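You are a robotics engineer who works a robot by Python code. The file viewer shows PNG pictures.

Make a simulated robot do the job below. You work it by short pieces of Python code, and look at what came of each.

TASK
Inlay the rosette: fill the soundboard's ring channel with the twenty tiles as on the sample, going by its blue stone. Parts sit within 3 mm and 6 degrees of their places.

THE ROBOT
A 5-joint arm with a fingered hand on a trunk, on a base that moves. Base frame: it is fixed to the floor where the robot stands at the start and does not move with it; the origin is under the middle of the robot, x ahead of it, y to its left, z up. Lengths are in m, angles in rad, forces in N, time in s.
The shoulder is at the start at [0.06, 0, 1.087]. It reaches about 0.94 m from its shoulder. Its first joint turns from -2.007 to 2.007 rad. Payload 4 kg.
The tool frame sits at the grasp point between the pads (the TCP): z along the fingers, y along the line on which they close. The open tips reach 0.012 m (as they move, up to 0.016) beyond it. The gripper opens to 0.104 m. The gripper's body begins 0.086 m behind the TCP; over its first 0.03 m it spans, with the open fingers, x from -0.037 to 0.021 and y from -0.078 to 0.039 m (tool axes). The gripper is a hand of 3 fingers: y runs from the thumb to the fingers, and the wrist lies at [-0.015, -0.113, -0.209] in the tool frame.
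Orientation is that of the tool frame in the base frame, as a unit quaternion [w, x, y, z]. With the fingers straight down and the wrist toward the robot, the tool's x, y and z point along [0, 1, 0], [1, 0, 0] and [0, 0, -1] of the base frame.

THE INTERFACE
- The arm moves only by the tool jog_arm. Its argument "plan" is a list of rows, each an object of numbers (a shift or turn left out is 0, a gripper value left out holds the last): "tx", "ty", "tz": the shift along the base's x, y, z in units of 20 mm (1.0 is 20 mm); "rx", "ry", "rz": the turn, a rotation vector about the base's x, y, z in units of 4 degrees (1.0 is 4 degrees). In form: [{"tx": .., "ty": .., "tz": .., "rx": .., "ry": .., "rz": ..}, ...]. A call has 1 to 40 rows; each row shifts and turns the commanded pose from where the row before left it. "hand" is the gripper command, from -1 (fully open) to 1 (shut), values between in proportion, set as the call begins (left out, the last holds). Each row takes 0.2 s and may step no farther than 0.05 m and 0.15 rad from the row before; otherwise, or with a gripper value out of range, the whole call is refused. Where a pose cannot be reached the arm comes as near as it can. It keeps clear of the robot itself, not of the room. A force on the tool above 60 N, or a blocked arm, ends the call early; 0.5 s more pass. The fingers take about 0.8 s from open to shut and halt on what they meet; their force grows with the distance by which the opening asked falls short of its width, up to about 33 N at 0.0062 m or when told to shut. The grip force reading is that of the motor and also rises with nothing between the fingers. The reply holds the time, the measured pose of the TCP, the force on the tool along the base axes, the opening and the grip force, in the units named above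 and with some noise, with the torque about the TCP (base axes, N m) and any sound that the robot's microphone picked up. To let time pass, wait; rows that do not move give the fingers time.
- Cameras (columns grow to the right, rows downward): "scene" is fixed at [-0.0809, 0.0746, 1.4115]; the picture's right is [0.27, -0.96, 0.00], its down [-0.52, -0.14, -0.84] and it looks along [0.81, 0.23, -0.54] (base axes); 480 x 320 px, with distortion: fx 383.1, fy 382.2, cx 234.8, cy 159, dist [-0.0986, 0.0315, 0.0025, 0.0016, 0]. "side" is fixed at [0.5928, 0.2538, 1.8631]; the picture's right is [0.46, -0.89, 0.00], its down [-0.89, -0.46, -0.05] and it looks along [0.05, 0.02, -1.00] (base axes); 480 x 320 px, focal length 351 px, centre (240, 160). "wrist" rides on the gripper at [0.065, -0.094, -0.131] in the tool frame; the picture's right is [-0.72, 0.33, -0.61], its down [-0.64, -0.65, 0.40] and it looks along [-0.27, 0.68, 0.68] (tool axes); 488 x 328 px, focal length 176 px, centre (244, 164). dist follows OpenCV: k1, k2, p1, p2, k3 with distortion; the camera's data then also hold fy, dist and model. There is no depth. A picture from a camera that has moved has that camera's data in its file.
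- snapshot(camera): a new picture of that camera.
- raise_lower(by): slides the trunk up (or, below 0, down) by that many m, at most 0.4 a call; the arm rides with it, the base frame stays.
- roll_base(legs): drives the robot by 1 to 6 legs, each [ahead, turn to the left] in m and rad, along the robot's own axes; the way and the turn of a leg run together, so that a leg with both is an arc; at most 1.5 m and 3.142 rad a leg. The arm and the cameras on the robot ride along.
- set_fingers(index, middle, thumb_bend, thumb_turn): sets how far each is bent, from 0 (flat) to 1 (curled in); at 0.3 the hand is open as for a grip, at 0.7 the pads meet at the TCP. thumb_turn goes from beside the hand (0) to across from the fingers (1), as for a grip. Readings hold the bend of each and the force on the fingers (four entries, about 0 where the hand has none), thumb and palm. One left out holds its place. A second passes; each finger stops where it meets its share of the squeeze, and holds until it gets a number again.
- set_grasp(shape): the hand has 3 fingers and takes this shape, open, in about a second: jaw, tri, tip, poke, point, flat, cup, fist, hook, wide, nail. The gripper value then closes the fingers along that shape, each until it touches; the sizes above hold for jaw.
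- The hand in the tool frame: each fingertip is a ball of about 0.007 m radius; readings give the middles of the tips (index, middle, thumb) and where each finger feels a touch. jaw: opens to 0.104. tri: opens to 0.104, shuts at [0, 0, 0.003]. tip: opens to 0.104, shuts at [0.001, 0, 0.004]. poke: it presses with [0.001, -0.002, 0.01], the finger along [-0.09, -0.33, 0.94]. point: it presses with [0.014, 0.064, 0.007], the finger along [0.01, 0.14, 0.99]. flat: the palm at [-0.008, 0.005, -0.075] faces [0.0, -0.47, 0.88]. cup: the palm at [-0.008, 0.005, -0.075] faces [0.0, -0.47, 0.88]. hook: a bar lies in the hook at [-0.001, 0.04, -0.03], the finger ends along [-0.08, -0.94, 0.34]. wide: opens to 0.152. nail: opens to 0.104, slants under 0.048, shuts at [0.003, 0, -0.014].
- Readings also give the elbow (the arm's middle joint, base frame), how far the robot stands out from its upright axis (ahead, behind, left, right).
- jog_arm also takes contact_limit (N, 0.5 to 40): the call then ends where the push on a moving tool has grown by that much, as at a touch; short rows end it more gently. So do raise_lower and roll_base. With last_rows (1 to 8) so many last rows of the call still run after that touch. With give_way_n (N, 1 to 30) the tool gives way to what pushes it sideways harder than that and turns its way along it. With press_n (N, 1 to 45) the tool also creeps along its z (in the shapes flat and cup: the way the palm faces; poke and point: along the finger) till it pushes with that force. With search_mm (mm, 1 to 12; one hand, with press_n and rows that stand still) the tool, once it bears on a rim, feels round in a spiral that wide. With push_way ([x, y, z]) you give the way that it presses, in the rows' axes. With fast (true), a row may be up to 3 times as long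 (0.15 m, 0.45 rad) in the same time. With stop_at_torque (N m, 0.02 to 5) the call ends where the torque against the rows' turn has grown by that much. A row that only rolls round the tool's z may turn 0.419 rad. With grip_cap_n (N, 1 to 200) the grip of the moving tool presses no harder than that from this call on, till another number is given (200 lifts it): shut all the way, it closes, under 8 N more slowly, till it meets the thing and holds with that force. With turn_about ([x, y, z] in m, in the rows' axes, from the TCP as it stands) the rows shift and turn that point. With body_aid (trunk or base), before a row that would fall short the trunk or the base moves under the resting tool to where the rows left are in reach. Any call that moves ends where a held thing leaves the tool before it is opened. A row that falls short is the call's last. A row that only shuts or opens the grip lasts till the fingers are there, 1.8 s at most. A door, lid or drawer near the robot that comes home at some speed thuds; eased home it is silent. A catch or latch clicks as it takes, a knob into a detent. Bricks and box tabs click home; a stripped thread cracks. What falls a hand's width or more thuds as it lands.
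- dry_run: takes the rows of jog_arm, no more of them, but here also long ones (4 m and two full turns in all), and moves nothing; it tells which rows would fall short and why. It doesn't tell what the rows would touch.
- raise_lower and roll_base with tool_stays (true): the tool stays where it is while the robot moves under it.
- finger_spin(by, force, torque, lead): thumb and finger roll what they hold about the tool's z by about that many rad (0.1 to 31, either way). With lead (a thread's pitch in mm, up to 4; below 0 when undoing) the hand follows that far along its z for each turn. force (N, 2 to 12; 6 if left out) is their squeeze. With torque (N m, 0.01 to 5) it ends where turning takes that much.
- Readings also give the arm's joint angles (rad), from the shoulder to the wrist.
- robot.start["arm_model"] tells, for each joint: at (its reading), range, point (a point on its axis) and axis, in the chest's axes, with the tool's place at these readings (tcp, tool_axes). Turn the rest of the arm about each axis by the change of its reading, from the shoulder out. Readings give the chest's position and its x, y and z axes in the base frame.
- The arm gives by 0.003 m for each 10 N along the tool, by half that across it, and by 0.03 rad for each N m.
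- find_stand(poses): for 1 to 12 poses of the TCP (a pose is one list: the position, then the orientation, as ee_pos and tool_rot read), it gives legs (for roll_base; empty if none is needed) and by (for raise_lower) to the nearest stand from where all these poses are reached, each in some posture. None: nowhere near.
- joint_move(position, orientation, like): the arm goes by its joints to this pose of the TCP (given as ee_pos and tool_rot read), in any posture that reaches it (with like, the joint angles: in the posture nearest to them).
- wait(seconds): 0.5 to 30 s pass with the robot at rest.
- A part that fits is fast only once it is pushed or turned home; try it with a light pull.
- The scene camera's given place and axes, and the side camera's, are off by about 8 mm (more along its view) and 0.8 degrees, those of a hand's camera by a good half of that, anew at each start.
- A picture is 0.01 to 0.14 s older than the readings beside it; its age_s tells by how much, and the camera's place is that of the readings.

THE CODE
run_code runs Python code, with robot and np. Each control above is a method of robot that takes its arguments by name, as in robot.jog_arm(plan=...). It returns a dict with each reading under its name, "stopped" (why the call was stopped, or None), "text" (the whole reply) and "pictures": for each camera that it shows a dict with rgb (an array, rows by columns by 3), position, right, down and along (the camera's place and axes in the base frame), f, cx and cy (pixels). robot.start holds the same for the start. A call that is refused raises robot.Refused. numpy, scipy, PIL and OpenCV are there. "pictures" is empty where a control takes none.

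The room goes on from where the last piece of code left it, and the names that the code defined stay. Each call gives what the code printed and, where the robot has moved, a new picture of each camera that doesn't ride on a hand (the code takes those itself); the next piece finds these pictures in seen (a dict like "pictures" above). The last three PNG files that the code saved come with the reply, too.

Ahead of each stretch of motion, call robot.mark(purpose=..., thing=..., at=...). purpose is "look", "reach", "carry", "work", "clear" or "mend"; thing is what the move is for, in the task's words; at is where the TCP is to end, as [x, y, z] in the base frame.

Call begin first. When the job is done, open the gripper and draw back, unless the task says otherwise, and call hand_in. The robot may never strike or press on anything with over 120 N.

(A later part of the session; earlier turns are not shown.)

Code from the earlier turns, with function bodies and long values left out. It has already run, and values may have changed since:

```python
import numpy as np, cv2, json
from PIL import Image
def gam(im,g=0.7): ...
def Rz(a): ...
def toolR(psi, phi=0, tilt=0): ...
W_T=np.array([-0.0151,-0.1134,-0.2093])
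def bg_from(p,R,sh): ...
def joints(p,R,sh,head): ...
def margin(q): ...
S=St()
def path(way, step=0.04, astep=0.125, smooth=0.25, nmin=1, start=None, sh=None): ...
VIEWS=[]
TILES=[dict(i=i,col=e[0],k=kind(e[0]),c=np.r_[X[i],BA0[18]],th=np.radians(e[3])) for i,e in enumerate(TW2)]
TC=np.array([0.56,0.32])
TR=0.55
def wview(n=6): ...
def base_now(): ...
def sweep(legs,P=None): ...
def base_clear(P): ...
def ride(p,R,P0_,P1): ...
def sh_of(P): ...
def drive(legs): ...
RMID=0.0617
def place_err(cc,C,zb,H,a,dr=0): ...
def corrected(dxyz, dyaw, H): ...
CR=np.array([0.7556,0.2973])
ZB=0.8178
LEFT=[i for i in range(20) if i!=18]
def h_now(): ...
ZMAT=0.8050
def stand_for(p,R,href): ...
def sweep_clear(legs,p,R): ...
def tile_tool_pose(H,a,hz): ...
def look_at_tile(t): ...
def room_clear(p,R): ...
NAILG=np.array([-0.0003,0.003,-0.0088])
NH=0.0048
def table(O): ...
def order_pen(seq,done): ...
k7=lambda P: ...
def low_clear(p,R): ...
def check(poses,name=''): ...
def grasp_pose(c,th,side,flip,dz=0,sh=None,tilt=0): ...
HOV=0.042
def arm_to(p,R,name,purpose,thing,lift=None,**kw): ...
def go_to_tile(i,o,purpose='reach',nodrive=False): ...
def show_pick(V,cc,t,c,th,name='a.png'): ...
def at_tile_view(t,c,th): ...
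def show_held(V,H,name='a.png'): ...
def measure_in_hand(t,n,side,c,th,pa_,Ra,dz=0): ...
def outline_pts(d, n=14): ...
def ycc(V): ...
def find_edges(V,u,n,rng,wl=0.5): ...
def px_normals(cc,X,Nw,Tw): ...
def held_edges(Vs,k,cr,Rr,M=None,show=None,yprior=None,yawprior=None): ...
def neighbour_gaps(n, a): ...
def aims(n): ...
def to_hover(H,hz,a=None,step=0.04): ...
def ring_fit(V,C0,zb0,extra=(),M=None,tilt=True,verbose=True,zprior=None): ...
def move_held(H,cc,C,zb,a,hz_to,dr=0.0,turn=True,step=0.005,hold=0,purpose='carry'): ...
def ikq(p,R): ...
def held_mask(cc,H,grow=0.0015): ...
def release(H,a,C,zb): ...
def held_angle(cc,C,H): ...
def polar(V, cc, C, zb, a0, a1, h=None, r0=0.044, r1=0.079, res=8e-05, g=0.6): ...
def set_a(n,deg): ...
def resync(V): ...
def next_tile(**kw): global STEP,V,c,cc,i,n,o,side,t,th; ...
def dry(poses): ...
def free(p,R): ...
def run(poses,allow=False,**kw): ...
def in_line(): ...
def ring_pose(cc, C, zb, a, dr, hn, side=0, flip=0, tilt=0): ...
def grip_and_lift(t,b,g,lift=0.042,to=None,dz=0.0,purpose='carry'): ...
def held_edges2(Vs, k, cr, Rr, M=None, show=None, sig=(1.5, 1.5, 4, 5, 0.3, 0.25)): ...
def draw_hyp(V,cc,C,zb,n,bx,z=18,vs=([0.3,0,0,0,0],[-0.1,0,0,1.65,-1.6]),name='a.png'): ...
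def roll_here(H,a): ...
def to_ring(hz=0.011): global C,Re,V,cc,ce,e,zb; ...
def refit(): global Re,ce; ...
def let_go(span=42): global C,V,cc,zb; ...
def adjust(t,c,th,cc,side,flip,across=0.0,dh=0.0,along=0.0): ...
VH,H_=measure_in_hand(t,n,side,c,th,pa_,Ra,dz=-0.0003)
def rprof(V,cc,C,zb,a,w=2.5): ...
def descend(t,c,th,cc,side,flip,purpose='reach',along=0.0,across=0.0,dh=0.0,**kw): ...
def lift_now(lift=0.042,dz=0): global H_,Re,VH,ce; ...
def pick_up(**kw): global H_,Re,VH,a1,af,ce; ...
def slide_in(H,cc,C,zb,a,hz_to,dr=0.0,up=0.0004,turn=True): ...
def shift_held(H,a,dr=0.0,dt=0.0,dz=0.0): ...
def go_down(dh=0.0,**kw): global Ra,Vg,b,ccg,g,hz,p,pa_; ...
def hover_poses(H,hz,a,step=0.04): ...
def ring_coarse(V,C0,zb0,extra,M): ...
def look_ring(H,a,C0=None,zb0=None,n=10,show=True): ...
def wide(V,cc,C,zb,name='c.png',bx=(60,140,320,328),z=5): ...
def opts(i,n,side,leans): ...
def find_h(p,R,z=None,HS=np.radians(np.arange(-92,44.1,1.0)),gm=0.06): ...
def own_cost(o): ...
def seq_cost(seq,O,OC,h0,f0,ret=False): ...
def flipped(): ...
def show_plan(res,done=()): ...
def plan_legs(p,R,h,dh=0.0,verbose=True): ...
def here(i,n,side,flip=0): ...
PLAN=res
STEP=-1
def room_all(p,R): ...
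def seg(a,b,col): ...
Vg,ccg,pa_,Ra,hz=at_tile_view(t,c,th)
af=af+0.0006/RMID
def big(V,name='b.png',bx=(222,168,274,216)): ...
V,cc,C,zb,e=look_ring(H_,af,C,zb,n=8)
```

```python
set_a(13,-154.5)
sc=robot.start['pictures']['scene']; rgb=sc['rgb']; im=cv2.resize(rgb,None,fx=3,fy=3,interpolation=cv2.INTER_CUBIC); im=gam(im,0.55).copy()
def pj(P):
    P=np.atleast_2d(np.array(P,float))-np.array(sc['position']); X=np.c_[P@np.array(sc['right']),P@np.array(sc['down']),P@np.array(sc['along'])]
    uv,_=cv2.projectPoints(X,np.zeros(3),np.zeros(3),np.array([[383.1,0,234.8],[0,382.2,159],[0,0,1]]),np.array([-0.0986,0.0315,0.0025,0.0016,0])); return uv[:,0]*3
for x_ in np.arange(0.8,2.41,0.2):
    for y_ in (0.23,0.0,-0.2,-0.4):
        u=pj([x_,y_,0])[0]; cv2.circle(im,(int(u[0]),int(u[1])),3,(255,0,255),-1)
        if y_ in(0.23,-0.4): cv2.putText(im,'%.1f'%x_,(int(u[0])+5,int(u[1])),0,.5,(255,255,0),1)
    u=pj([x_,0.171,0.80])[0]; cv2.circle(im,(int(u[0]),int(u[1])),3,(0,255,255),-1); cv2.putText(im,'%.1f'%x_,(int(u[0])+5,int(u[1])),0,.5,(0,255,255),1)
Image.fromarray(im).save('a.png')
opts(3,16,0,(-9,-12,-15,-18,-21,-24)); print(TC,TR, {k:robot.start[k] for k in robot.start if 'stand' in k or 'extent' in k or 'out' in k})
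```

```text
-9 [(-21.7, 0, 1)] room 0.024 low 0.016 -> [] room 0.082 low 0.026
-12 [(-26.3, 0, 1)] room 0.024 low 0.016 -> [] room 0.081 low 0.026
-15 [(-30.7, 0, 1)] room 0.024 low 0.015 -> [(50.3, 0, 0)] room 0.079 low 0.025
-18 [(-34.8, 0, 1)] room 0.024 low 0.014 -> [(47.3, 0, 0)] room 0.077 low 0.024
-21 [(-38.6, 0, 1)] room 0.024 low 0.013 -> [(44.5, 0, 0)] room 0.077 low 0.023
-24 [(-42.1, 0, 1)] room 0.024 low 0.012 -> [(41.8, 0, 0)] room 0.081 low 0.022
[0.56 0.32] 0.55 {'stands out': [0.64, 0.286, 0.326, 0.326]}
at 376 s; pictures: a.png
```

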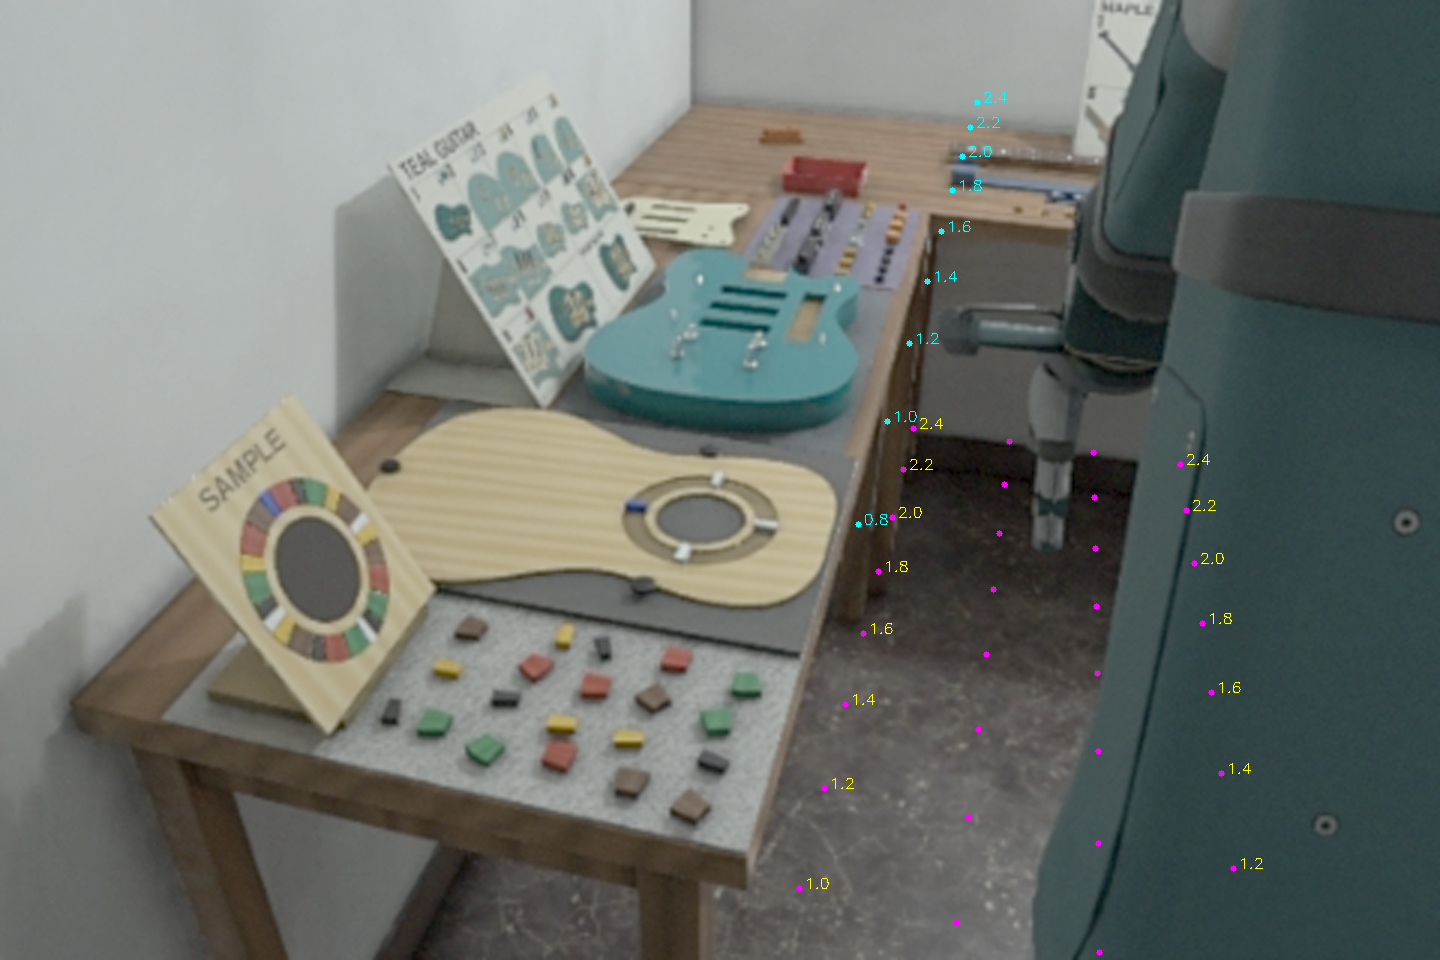

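```python
_bn=base_now; t_=TILES[3]; a16=aims(16)[1]; print(np.degrees(a16),neighbour_gaps(16,a16))
try:
    for ph in (-9,-12,-15,-18):
        base_now=_bn
        R_=toolR(t_['th'],np.radians(ph),0); pg_=np.r_[t_['c'][:2],ZMAT+NH]-R_@NAILG; h_,fl_,turn_=stand_for(pg_,R_,np.radians(-30)); print('lean',ph); lg1,E1,cst=plan_legs(pg_,R_,h_,np.radians(20)*turn_)
        p0_,R0__=ride(pg_+[0,0,HOV],R_,E1,_bn()); print('   pre-drive',p0_.round(3),'sweep %.3f'%sweep_clear(lg1,p0_,R0__))
        base_now=lambda:E1
        R2=toolR(a16,np.radians(ph),0); p2=np.r_[CR+RMID*np.array([np.cos(a16),np.sin(a16)]),ZB+.002]-R2@NAILG
        lg2,E2,cst=plan_legs(p2,R2,np.radians(50-(ph+15)*-1),0); print('   q',joints(p2,R2,sh_of(E2),E2[2]).round(2),'hand sweep %.3f'%sweep_clear(lg2,pg_+[0,0,0.042],R_),[ride(pg_,R_,E1,Q)[0][:2].round(2).tolist() for Q in sweep(lg2)[::5]])
finally: base_now=_bn
```

```text
-205.24999999999997 [np.float64(1.3760469682639695), np.float64(1.3760469682639973)]
lean -9
legs [[0.325, 0.456], [0.325, 0.848]] end [ 0.3568 -0.1959] -11.3 radius 0.555 clear 0.063 margin 0.10 cost 4.6
   pre-drive [0.626 0.36  0.843] sweep 0.045
legs [[0.419, 0.155], [0.419, 1.0]] end [ 1.1319 -0.0678] 54.9 radius 0.691 clear 0.039 margin 0.25 cost 10.8
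   q [-1.54  0.74  1.89 -0.16 -0.26] hand sweep 0.045 [[0.46, 0.42], [0.56, 0.4], [0.67, 0.39], [0.78, 0.38], [0.71, 0.36], [0.65, 0.33], [0.61, 0.27]]
lean -12
legs [[0.303, 0.406], [0.303, 0.833]] end [ 0.3159 -0.1786] -15.0 radius 0.555 clear 0.065 margin 0.10 cost 4.7
   pre-drive [0.617 0.356 0.843] sweep 0.045
legs [[0.406, 0.239], [0.406, 0.93]] end [ 1.0711 -0.0683] 52.0 radius 0.642 clear 0.039 margin 0.27 cost 6.9
   q [-1.52  0.67  2.06 -0.27 -0.34] hand sweep 0.045 [[0.46, 0.42], [0.54, 0.4], [0.63, 0.39], [0.71, 0.38], [0.66, 0.37], [0.61, 0.34], [0.58, 0.3]]
lean -15
legs [[0.282, 0.359], [0.282, 0.818]] end [ 0.2786 -0.1592] -18.5 radius 0.556 clear 0.067 margin 0.10 cost 4.8
   pre-drive [0.609 0.351 0.843] sweep 0.045
legs [[0.398, 0.307], [0.398, 0.875]] end [ 1.0203 -0.0686] 49.2 radius 0.602 clear 0.040 margin 0.28 cost 5.0
   q [-1.51  0.62  2.19 -0.36 -0.42] hand sweep 0.045 [[0.46, 0.42], [0.53, 0.4], [0.6, 0.39], [0.67, 0.38], [0.62, 0.37], [0.58, 0.35], [0.55, 0.32]]
lean -18
legs [[0.262, 0.315], [0.262, 0.804]] end [ 0.245  -0.1386] -21.9 radius 0.556 clear 0.062 margin 0.10 cost 4.9
   pre-drive [0.601 0.346 0.843] sweep 0.046
legs [[0.392, 0.362], [0.392, 0.832]] end [ 0.9775 -0.0689] 46.6 radius 0.571 clear 0.040 margin 0.27 cost 4.2
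   q [-1.5   0.59  2.29 -0.45 -0.5 ] hand sweep 0.046 [[0.46, 0.42], [0.51, 0.4], [0.57, 0.39], [0.63, 0.38], [0.59, 0.38], [0.56, 0.36], [0.54, 0.34]]
at 376 s; pictures: none, as the robot has not moved
```

```python
STEP+=1; PLAN[2][STEP]=np.r_[np.radians([-26.3,53,-12]),0,0,0,1,0]; (i,n),o=PLAN[1][STEP],PLAN[2][STEP]; t=TILES[i]; side=0; assert (i,n)==(3,16)
resync(VIEWS[-1])
R_=toolR(t['th'],o[2],0); pg_=np.r_[t['c'][:2],ZMAT+NH]-R_@NAILG; h_,fl_,turn_=stand_for(pg_,R_,o[0]); legs_,E_,cst_=plan_legs(pg_,R_,h_,np.radians(20)*turn_); assert cst_<50
w_=(pg_+R_@W_T)[:2]-sh_of(E_)[:2]; w_/=np.linalg.norm(w_); ph_=pg_+np.r_[-0.03*w_,HOV]
p0_,R0__=ride(ph_,R_,E_,base_now()); cl=sweep_clear(legs_,p0_,R0__); print(p0_,cl,joints(p0_,R0__,S.sh,S.head)); assert cl>0.06
arm_to(p0_,R0__,'reach','reach','green tile')
robot.mark(purpose='reach',thing='green tile',at=ph_.tolist()); drive(legs_)
V,cc,c,th=look_at_tile(t); show_pick(V,cc,t,c,th); print('h %.1f'%np.degrees(h_now()))
p_,R_,b_,g_,ph_=grasp_pose(c,th,0,0); q=joints(p_,R_,S.sh,S.head); print('lean',np.degrees(ph_),q.round(2),margin(q),room_clear(p_,R_),low_clear(p_,R_), S.cp-p_)
```

```text
legs [[0.303, 0.406], [0.303, 0.833]] end [ 0.3159 -0.1786] -15.0 radius 0.555 clear 0.065 margin 0.10 cost 4.7
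[0.5878 0.3499 0.8431] 0.07081297270984124 [-1.6907  0.6893  1.864  -0.0859 -0.3395]
reach rows 6 room 0.118 low 0.043 joint margin 0.10
drove: off by mm [ 4.6 -5. ] deg 1.03 stopped None
mat: shift [ 0.8  -0.43  0.75] turn [-0.11  0.03 -0.1 ] ncc 0.82 n 12742
tile moved [0.2 0.2 0. ] -0.3 arm off [ 2.7  1.8 -0.1]
h -25.4
lean -11.530707085803183 [-1.68  0.85  1.71 -0.09 -0.33] 0.10962078544353648 0.02381859507799787 0.015906699066334573 [-0.0098 -0.0322  0.042 ]
at 383 s; pictures: scene, side, a.png
```

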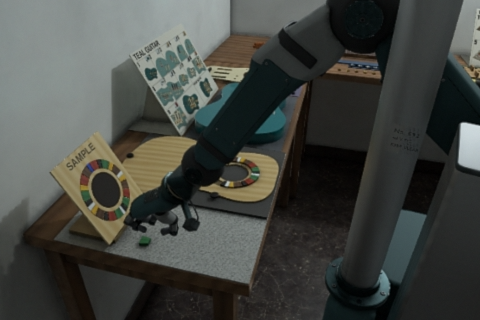

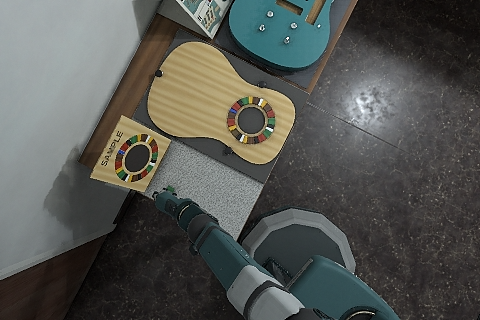

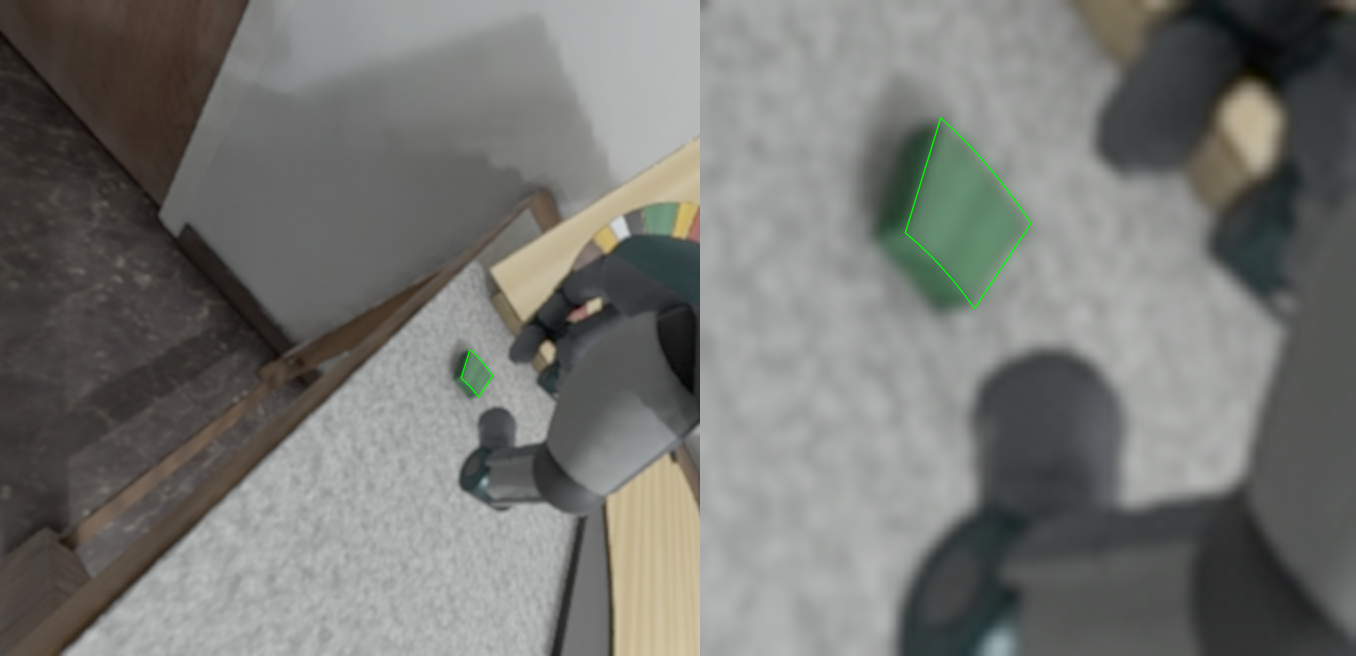

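```python
go_down(dh=0.0006)
```

```text
down rows 5 room 0.023 low 0.015 joint margin 0.10
at tile: lean -11.9 F [0.  0.9 0.2] [0.1, 0.1, 0.1, 0.1, 0.1, 0.0] None
mat: shift [-0.1  -0.09 -0.52] turn [ 0.07  0.15 -0.08] ncc 0.79 n 9516
tile from pinch: along -0.9 across 1.0 mm, yaw -0.1; nails over mat 4.23 mm
at 384 s; pictures: scene, side, a.png
```

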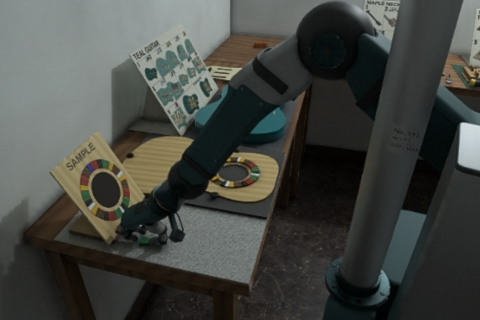

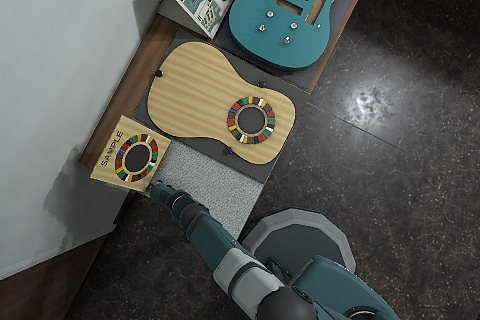

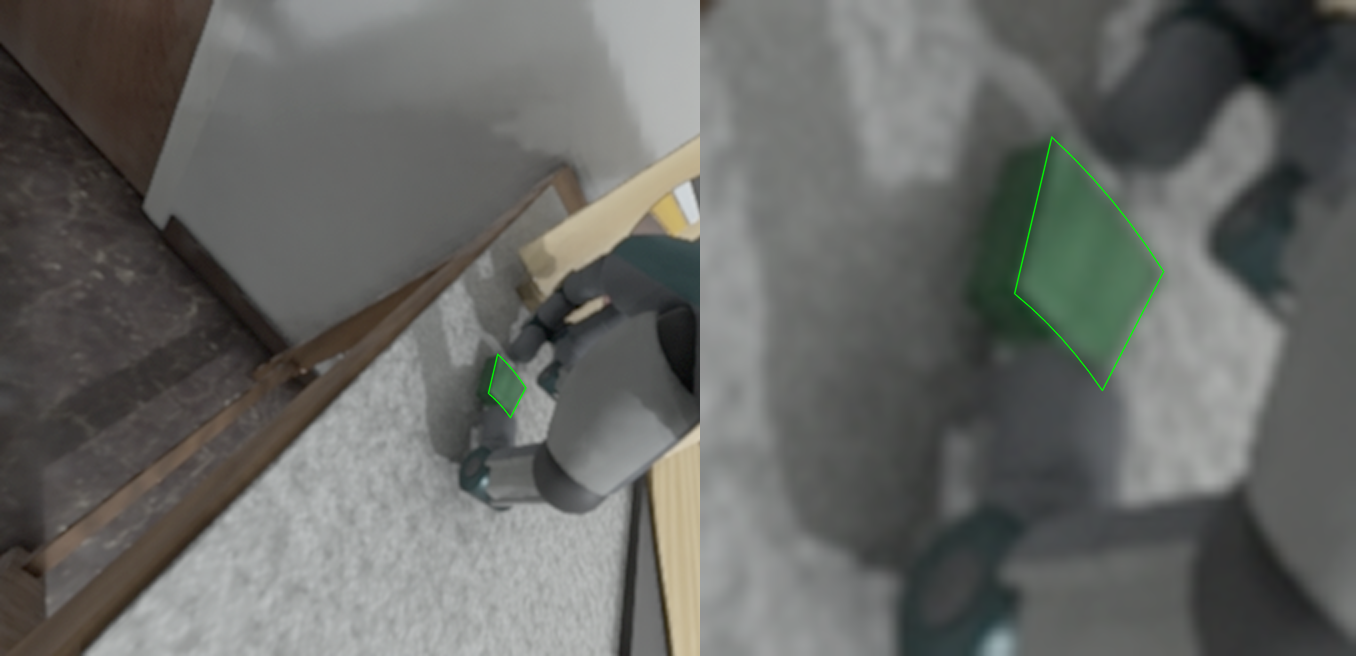

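```python
u_=np.array([-np.sin(th),np.cos(th),0]); p_=S.cp+0.0013*u_-[0,0,0.0002]
robot.mark(purpose='reach',thing='green tile',at=p_.tolist())
r=run([(p_,S.cR)]*2,hand=1,grip_cap_n=5)
if 0.1<min(r['finger forces'][0],r['finger forces'][4])<3: r=run([(p_,S.cR)])
sep=S.tips[0,1]-S.tips[2,1]; print('gripped: spacing %.1f'%(sep*1e3),r['finger forces'],r['fingertips'][::2],r.get('touch'),S.F)
assert 0.029<sep<0.038 and min(r['finger forces'][0],r['finger forces'][4])>2,'bad grip'
b,g,_=bg_from(S.cp,S.cR,S.sh); poses=path([(S.cp+[0,0,0.042],b,g)],step=0.014); check(poses,'lift'); robot.mark(purpose='carry',thing='green tile',at=poses[-1][0].tolist())
r=run(poses); print('lifted',r['finger forces'],r['fingertips'][::2],r.get('touch')); LEFT.remove(3)
VH,H_=measure_in_hand(t,n,side,c,th,pa_+0.001*u_,Ra)
ce,Re=held_edges2([VH],t['k'],H_['cr'],H_['Rr'],show='a.png',sig=(1.5,1.2,4,3,0.3,0.25)); a1,af=aims(n); print(np.degrees(af),neighbour_gaps(n,af))
```

```text
gripped: spacing 32.0 [5.4, 0.0, 0.0, 0.1, 6.4, 0.1] [[0.003, 0.0148, -0.0127], [0.0034, -0.0172, -0.0142]] [[0.0001, 0.0106, -0.0086], None, [0.0005, -0.0109, -0.0078]] [-0.7 -1.6  2.6]
lift rows 5 room 0.026 low 0.021 joint margin 0.11
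lifted [4.7, 0.0, 0.0, 0.1, 4.8, 0.0] [[0.003, 0.0148, -0.0127], [0.0034, -0.0172, -0.0142]] [[0.0007, 0.0099, -0.0094], None, [-0.0014, -0.0113, -0.0081]]
in hand: before [-0.3  2.1 -8.6] fit [ 0.74  1.57 -8.83] yaw change -0.5 sd [0.09 0.06 0.09] yaw to pinch -0.6
edges2: n 28 c [ 0.87  1.34 -8.85] yaw -1.1 roll -4.0 grow -0.15 px sd [0.43 0.35 1.21 2.38 0.38 0.17] rms 0.13
-205.24999999999997 [np.float64(1.3760469682639695), np.float64(1.3760469682639973)]
at 387 s; pictures: scene, side, b.png, a.png
```

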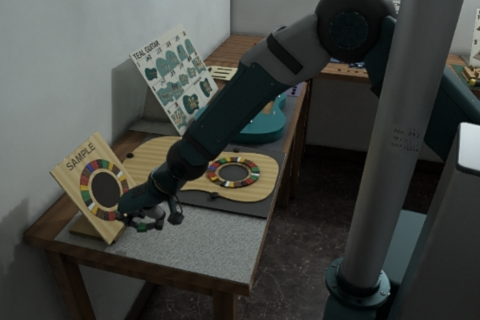

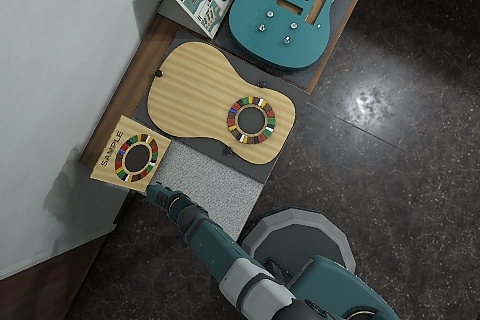

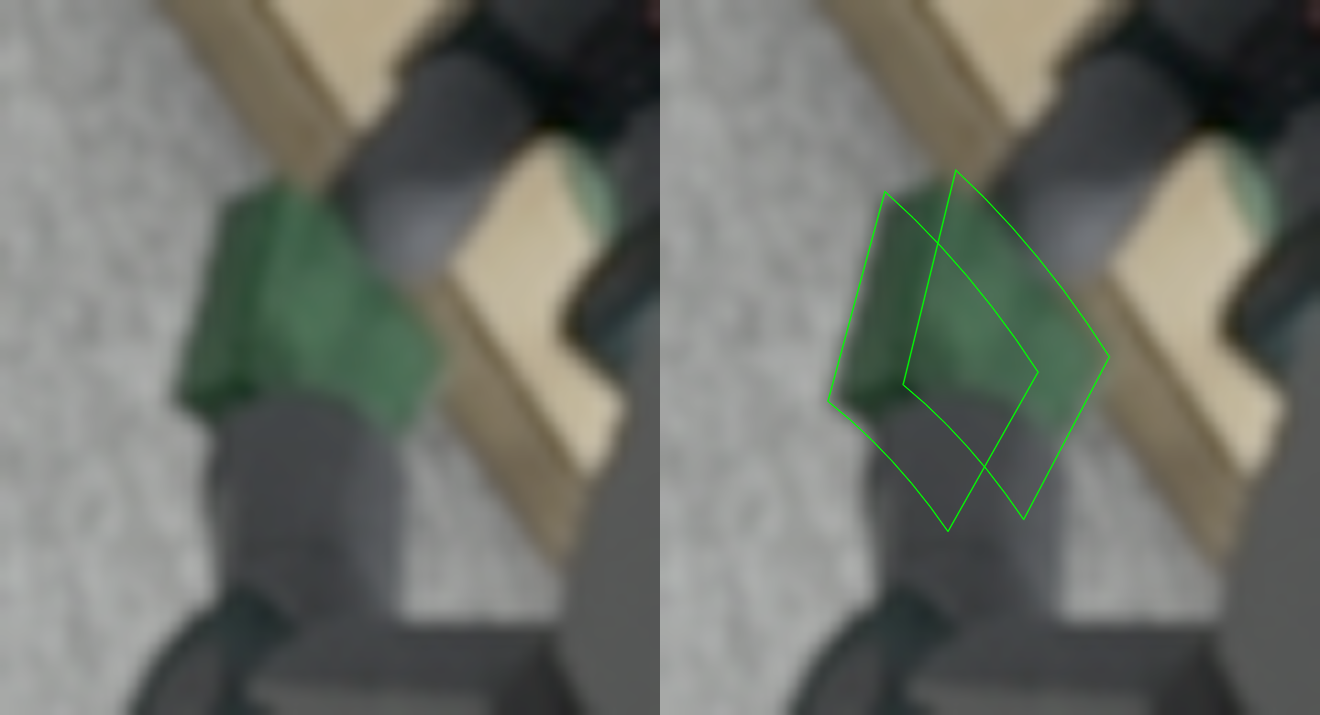

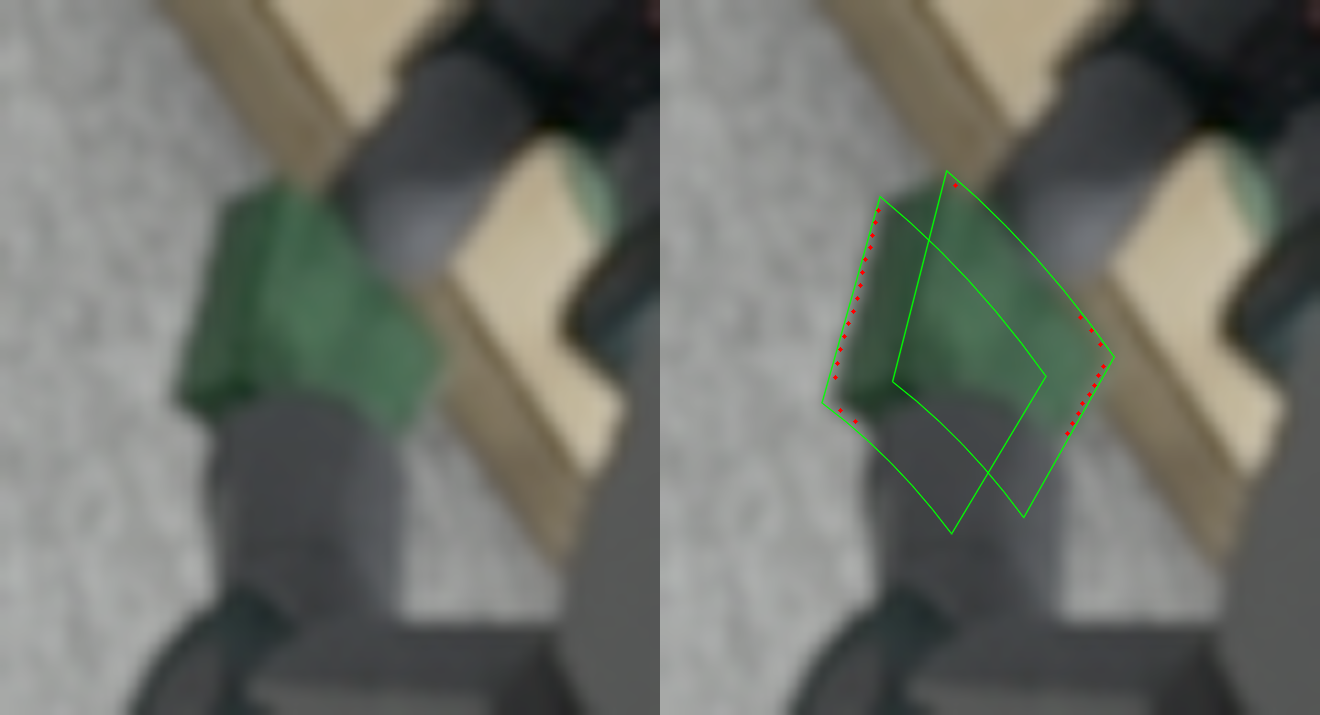

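```python
H_['cr']=np.array([0.0006,0.0017,-0.0086]); H_['Rr']=H_['Rr']@Rz(np.radians(-0.4)); resync(VH)
_bc=base_clear
def base_clear(P):
    dx=max(.425-P[0],0,P[0]-.48);dy=max(.205-P[1],0,P[1]-.26); ex=max(.41-P[0],0);ey=max(.171-P[1],0)
    return min(np.hypot(dx,dy)-.326,.714-P[1]-.326,np.hypot(ex,ey)-.23)
p2,R2,c2=tile_tool_pose(H_,af,0); legs_,E_,cst_=plan_legs(p2,R2,np.radians(53),0); base_clear=_bc
print('true clear',[round(float(base_clear(Q)),3) for Q in sweep(legs_)[::3]],'hand',sweep_clear(legs_,S.p,S.R),[ride(S.p,S.R,base_now(),Q)[0][:2].round(2).tolist() for Q in sweep(legs_)[::3]], joints(p2,R2,sh_of(E_),E_[2]).round(2))
print([round(float(room_clear(*ride(S.p,S.R,base_now(),Q))),3) for Q in sweep(legs_)[::2]])
```

```text
legs [[0.435, 0.129], [0.435, 1.036]] end [ 1.1303 -0.0977] 52.8 radius 0.707 clear 0.039 margin 0.25 cost 12.4
true clear [0.076, 0.083, 0.1, 0.126, 0.164, 0.212, 0.233, 0.216, 0.182, 0.132, 0.069] hand 0.047352322681614545 [[0.46, 0.42], [0.53, 0.4], [0.6, 0.39], [0.67, 0.37], [0.74, 0.36], [0.81, 0.35], [0.77, 0.35], [0.73, 0.34], [0.69, 0.32], [0.66, 0.3], [0.63, 0.27]] [-1.54  0.77  1.83 -0.15 -0.33]
[0.047, 0.057, 0.066, 0.074, 0.082, 0.089, 0.111, 0.086, 0.072, 0.086, 0.093, 0.107, 0.111, 0.111, 0.113, 0.121]
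at 387 s; pictures: none, as the robot has not moved
```

```python
robot.mark(purpose='carry',thing='green tile',at=ride(S.p,S.R,base_now(),E_)[0].tolist()); r=drive(legs_); print(r['finger forces'],r['fingertips'][::2],r.get('touch'),base_now(),base_clear(base_now()))
VH2=wview(6); resync(VH2); roll_here(H_,af); to_ring(0.016)
```

```text
drove: off by mm [ -9.2 -10.8] deg 0.03 stopped None
[5.0, 0.0, 0.0, 0.1, 4.9, 0.1] [[0.003, 0.0148, -0.0127], [0.0022, -0.0166, -0.0151]] [[-0.0011, 0.0103, -0.008], None, [-0.0003, -0.011, -0.0084]] [ 1.1211 -0.1085  0.9223] 0.07950000000000002
from here: roll -1.1 deg, margin 0.28 [-1.51  0.77  1.84 -0.16 -0.36]
tile roll -1.1 deg
carry rows 4 room 0.093 low 0.043 joint margin 0.14
[4.9, 0.0, 0.0, 0.0, 4.9, 0.0] [[0.003, 0.0148, -0.0127], [0.0022, -0.0166, -0.0151]] [[-0.0016, 0.0096, -0.0079], None, [-0.001, -0.0108, -0.0076]]
ring [753.71 300.08 819.71  -0.19  -0.13] n 180 mad 0.057 sd [0.04 0.06 0.11 0.14 0.09]
tile off: radial -1.75 tang -1.96 mm, yaw -0.6 deg, bottom over board 14.48 mm, tilt [ 0.9 -0.9]
edges2: n 28 c [ 0.68  0.71 -8.59] yaw 1.1 roll -8.9 grow -0.25 px sd [0.45 0.39 1.87 2.55 0.39 0.14] rms 0.18
at 394 s; pictures: scene, side, a.png, b.png
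```

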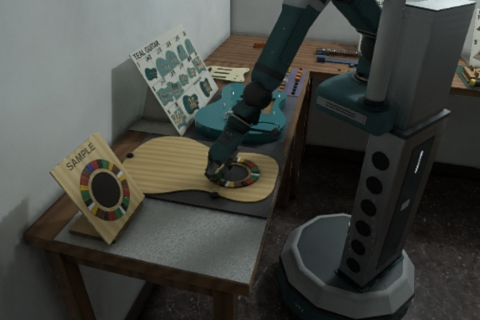

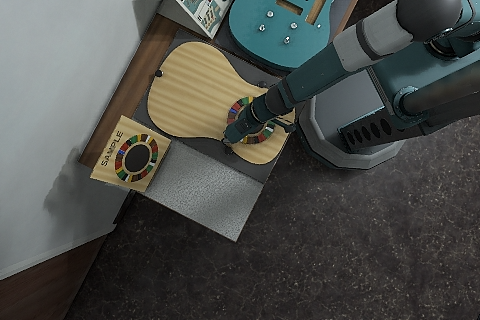

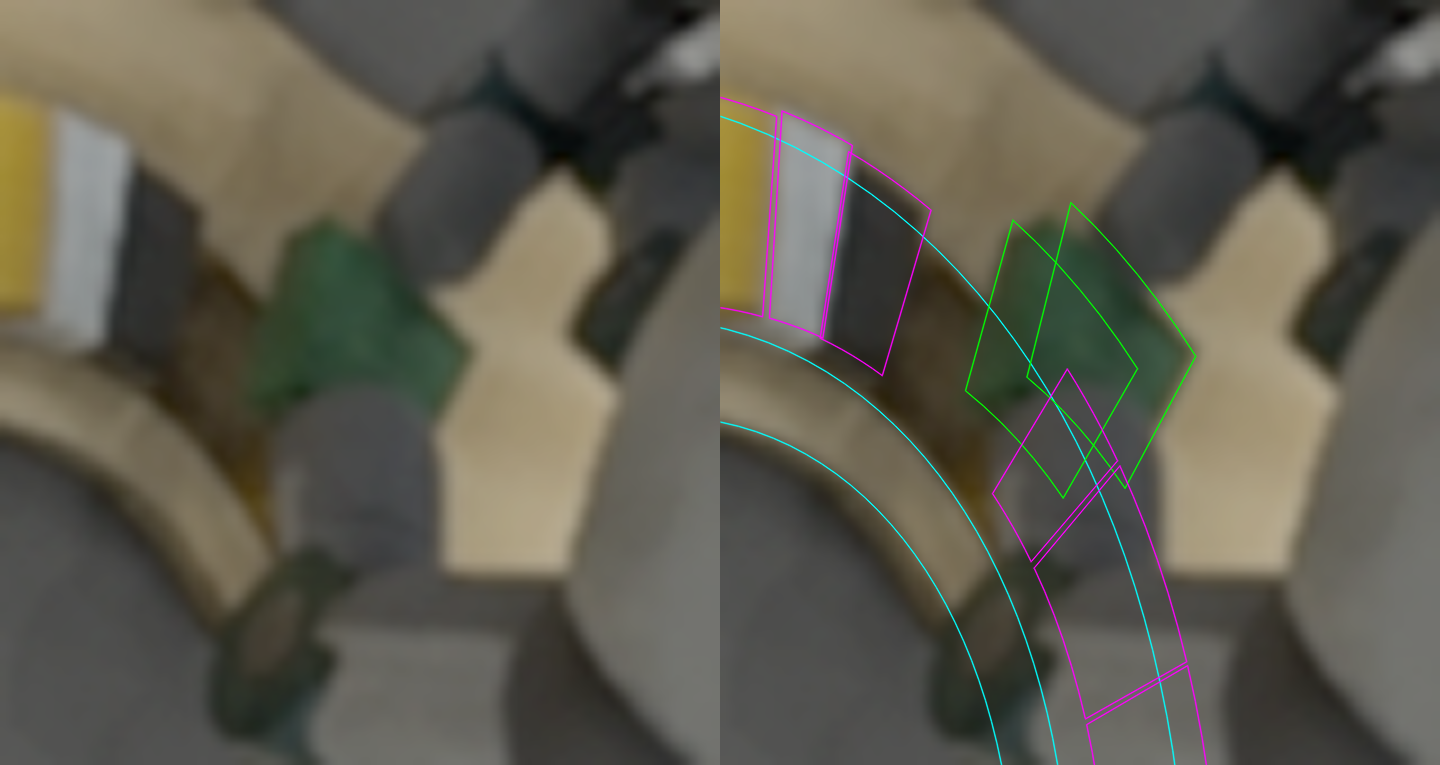

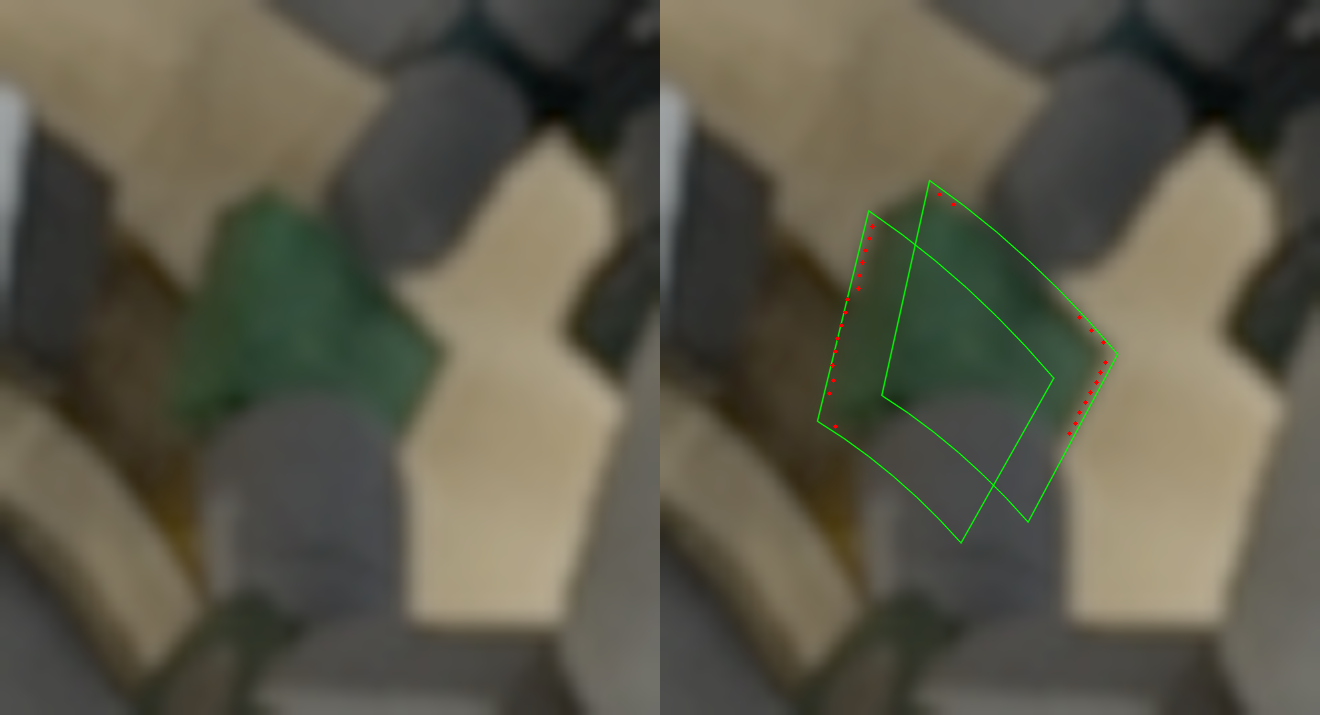

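```python
H_['cr']=np.array([0.00015,0.0015,-0.0076]); H_['Rr']=H_['Rr']@Rz(np.radians(0.5))
move_held(H_,cc,C,zb,af+0.0002/RMID,0.0075,dr=0.004); V,cc,C,zb,e=look_ring(H_,af,C,zb,n=8); refit()
```

```text
tile off: radial -5.93 tang -2.81 mm, yaw -0.3 deg, bottom over board 13.60 mm, tilt [ 0.9 -0.9]
moved 4 rows; F [ 0.7  0.4 -0.4] [4.9, 0.1, 0.1, 0.0, 4.9, 0.1] [[0.003, 0.0148, -0.0127], [0.0022, -0.0166, -0.0151]] [[-0.0007, 0.0097, -0.0086], None, [-0.001, -0.0114, -0.008]]
ring [754.14 300.14 821.35  -0.37  -0.03] n 150 mad 0.063 sd [0.04 0.12 0.14 0.16 0.1 ]
tile off: radial 2.96 tang 1.40 mm, yaw 0.3 deg, bottom over board 7.91 mm, tilt [ 0.8 -0.7]
edges2: n 27 c [ 0.02  1.54 -7.59] yaw 1.5 roll -8.1 grow -0.11 px sd [0.47 0.4  1.98 2.76 0.38 0.16] rms 0.15
at 395 s; pictures: scene, side, a.png, b.png
```

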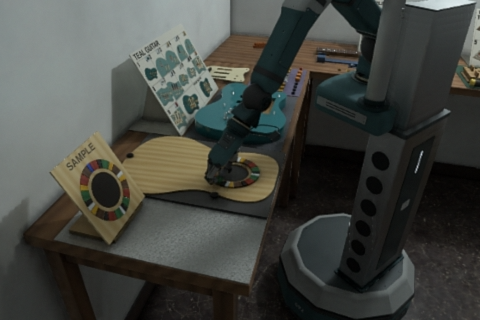

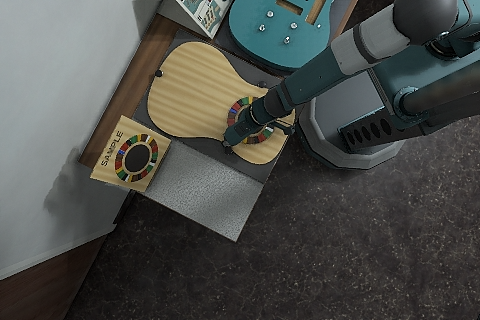

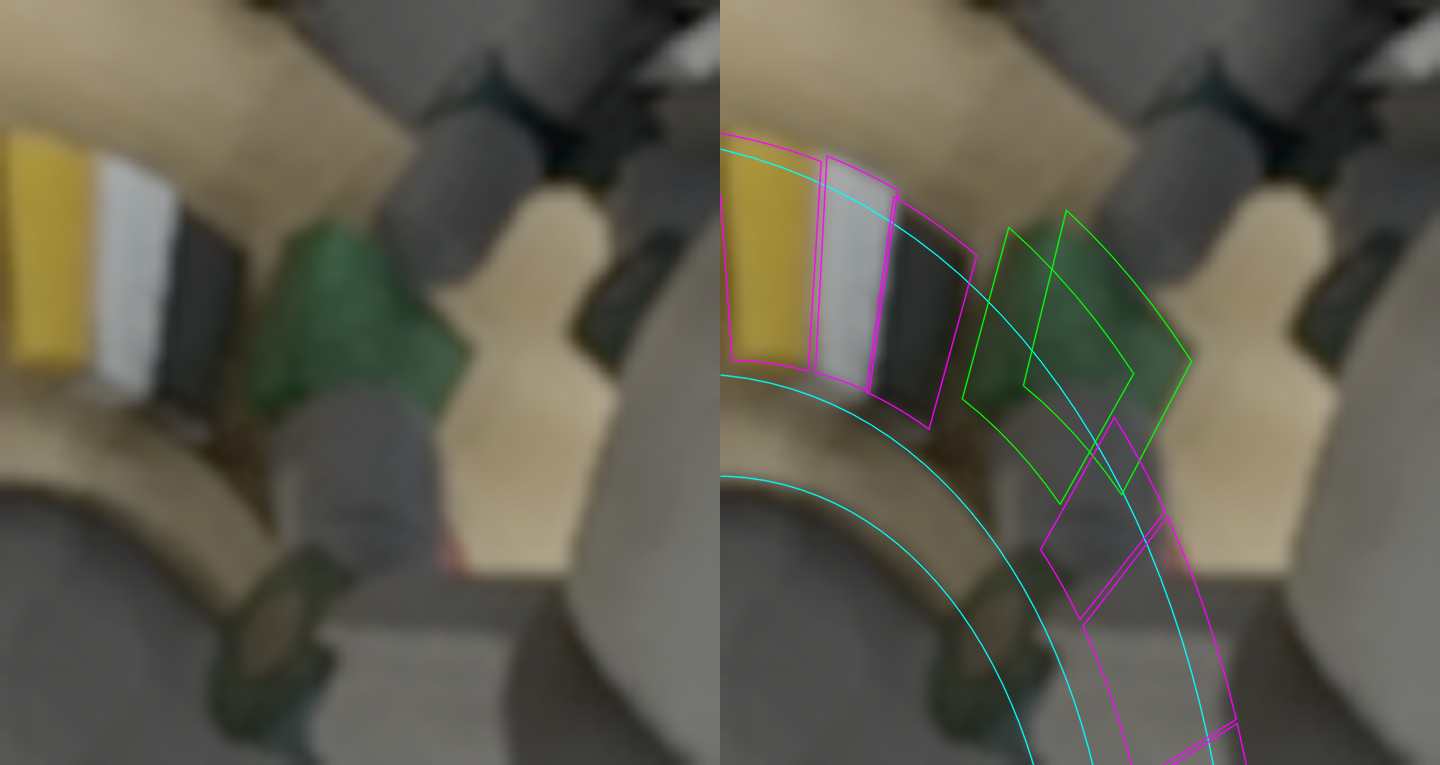

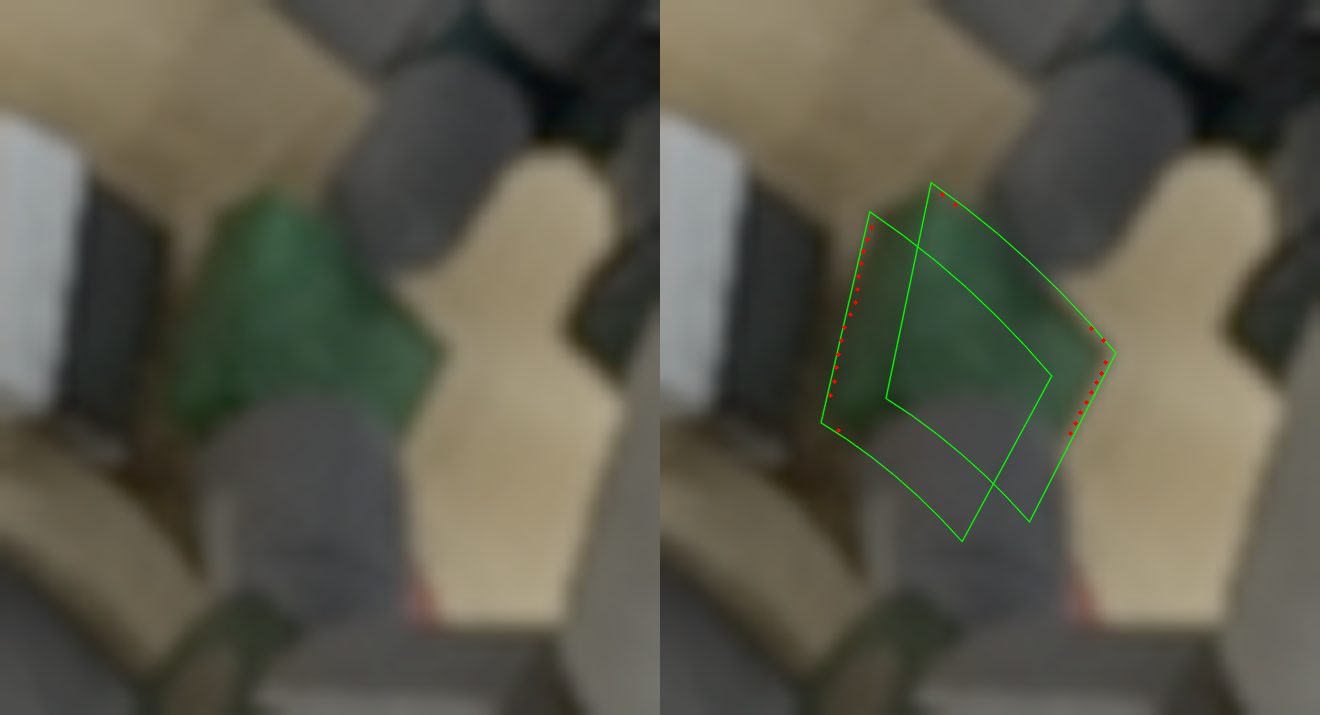

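```python
poses=[]
for hz_t,dr_t in ((0.0072,0.003),(0.0055,0.0027),(0.0034,0.0017),(0.0017,0.0005)):
    d_,hz_,dy_=place_err(cc,C,zb,H_,af+0.0002/RMID,dr_t); p_,R_,b_,g_,e_=corrected(np.r_[-d_,hz_t-hz_],0,H_); poses.append((p_,R_))
robot.mark(purpose='carry',thing='green tile',at=p_.tolist()); r=run(poses); print(S.F,r['finger forces'],r['fingertips'][::2],r.get('touch'))
V,cc,C,zb,e=look_ring(H_,af,C,zb,n=8); big(V)
```

```text
tile off: radial -0.03 tang 1.19 mm, yaw 0.1 deg, bottom over board 7.91 mm, tilt [ 0.8 -0.7]
tile off: radial 0.27 tang 1.19 mm, yaw 0.1 deg, bottom over board 7.91 mm, tilt [ 0.8 -0.7]
tile off: radial 1.27 tang 1.19 mm, yaw 0.1 deg, bottom over board 7.91 mm, tilt [ 0.8 -0.7]
tile off: radial 2.47 tang 1.19 mm, yaw 0.1 deg, bottom over board 7.91 mm, tilt [ 0.8 -0.7]
[-0.5 -0.4  0.9] [4.9, 0.0, 0.1, 0.0, 4.9, 0.0] [[0.003, 0.0148, -0.0127], [0.0022, -0.0166, -0.0151]] [[-0.0006, 0.0096, -0.0079], None, [-0.0006, -0.0109, -0.0066]]
ring [752.15 300.68 819.42  -0.04  -0.06] n 140 mad 0.053 sd [0.04 0.1  0.15 0.12 0.11]
tile off: radial 0.00 tang -0.30 mm, yaw 0.2 deg, bottom over board 1.06 mm, tilt [ 0.8 -0.9]
at 397 s; pictures: scene, side, a.png, b.png
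```

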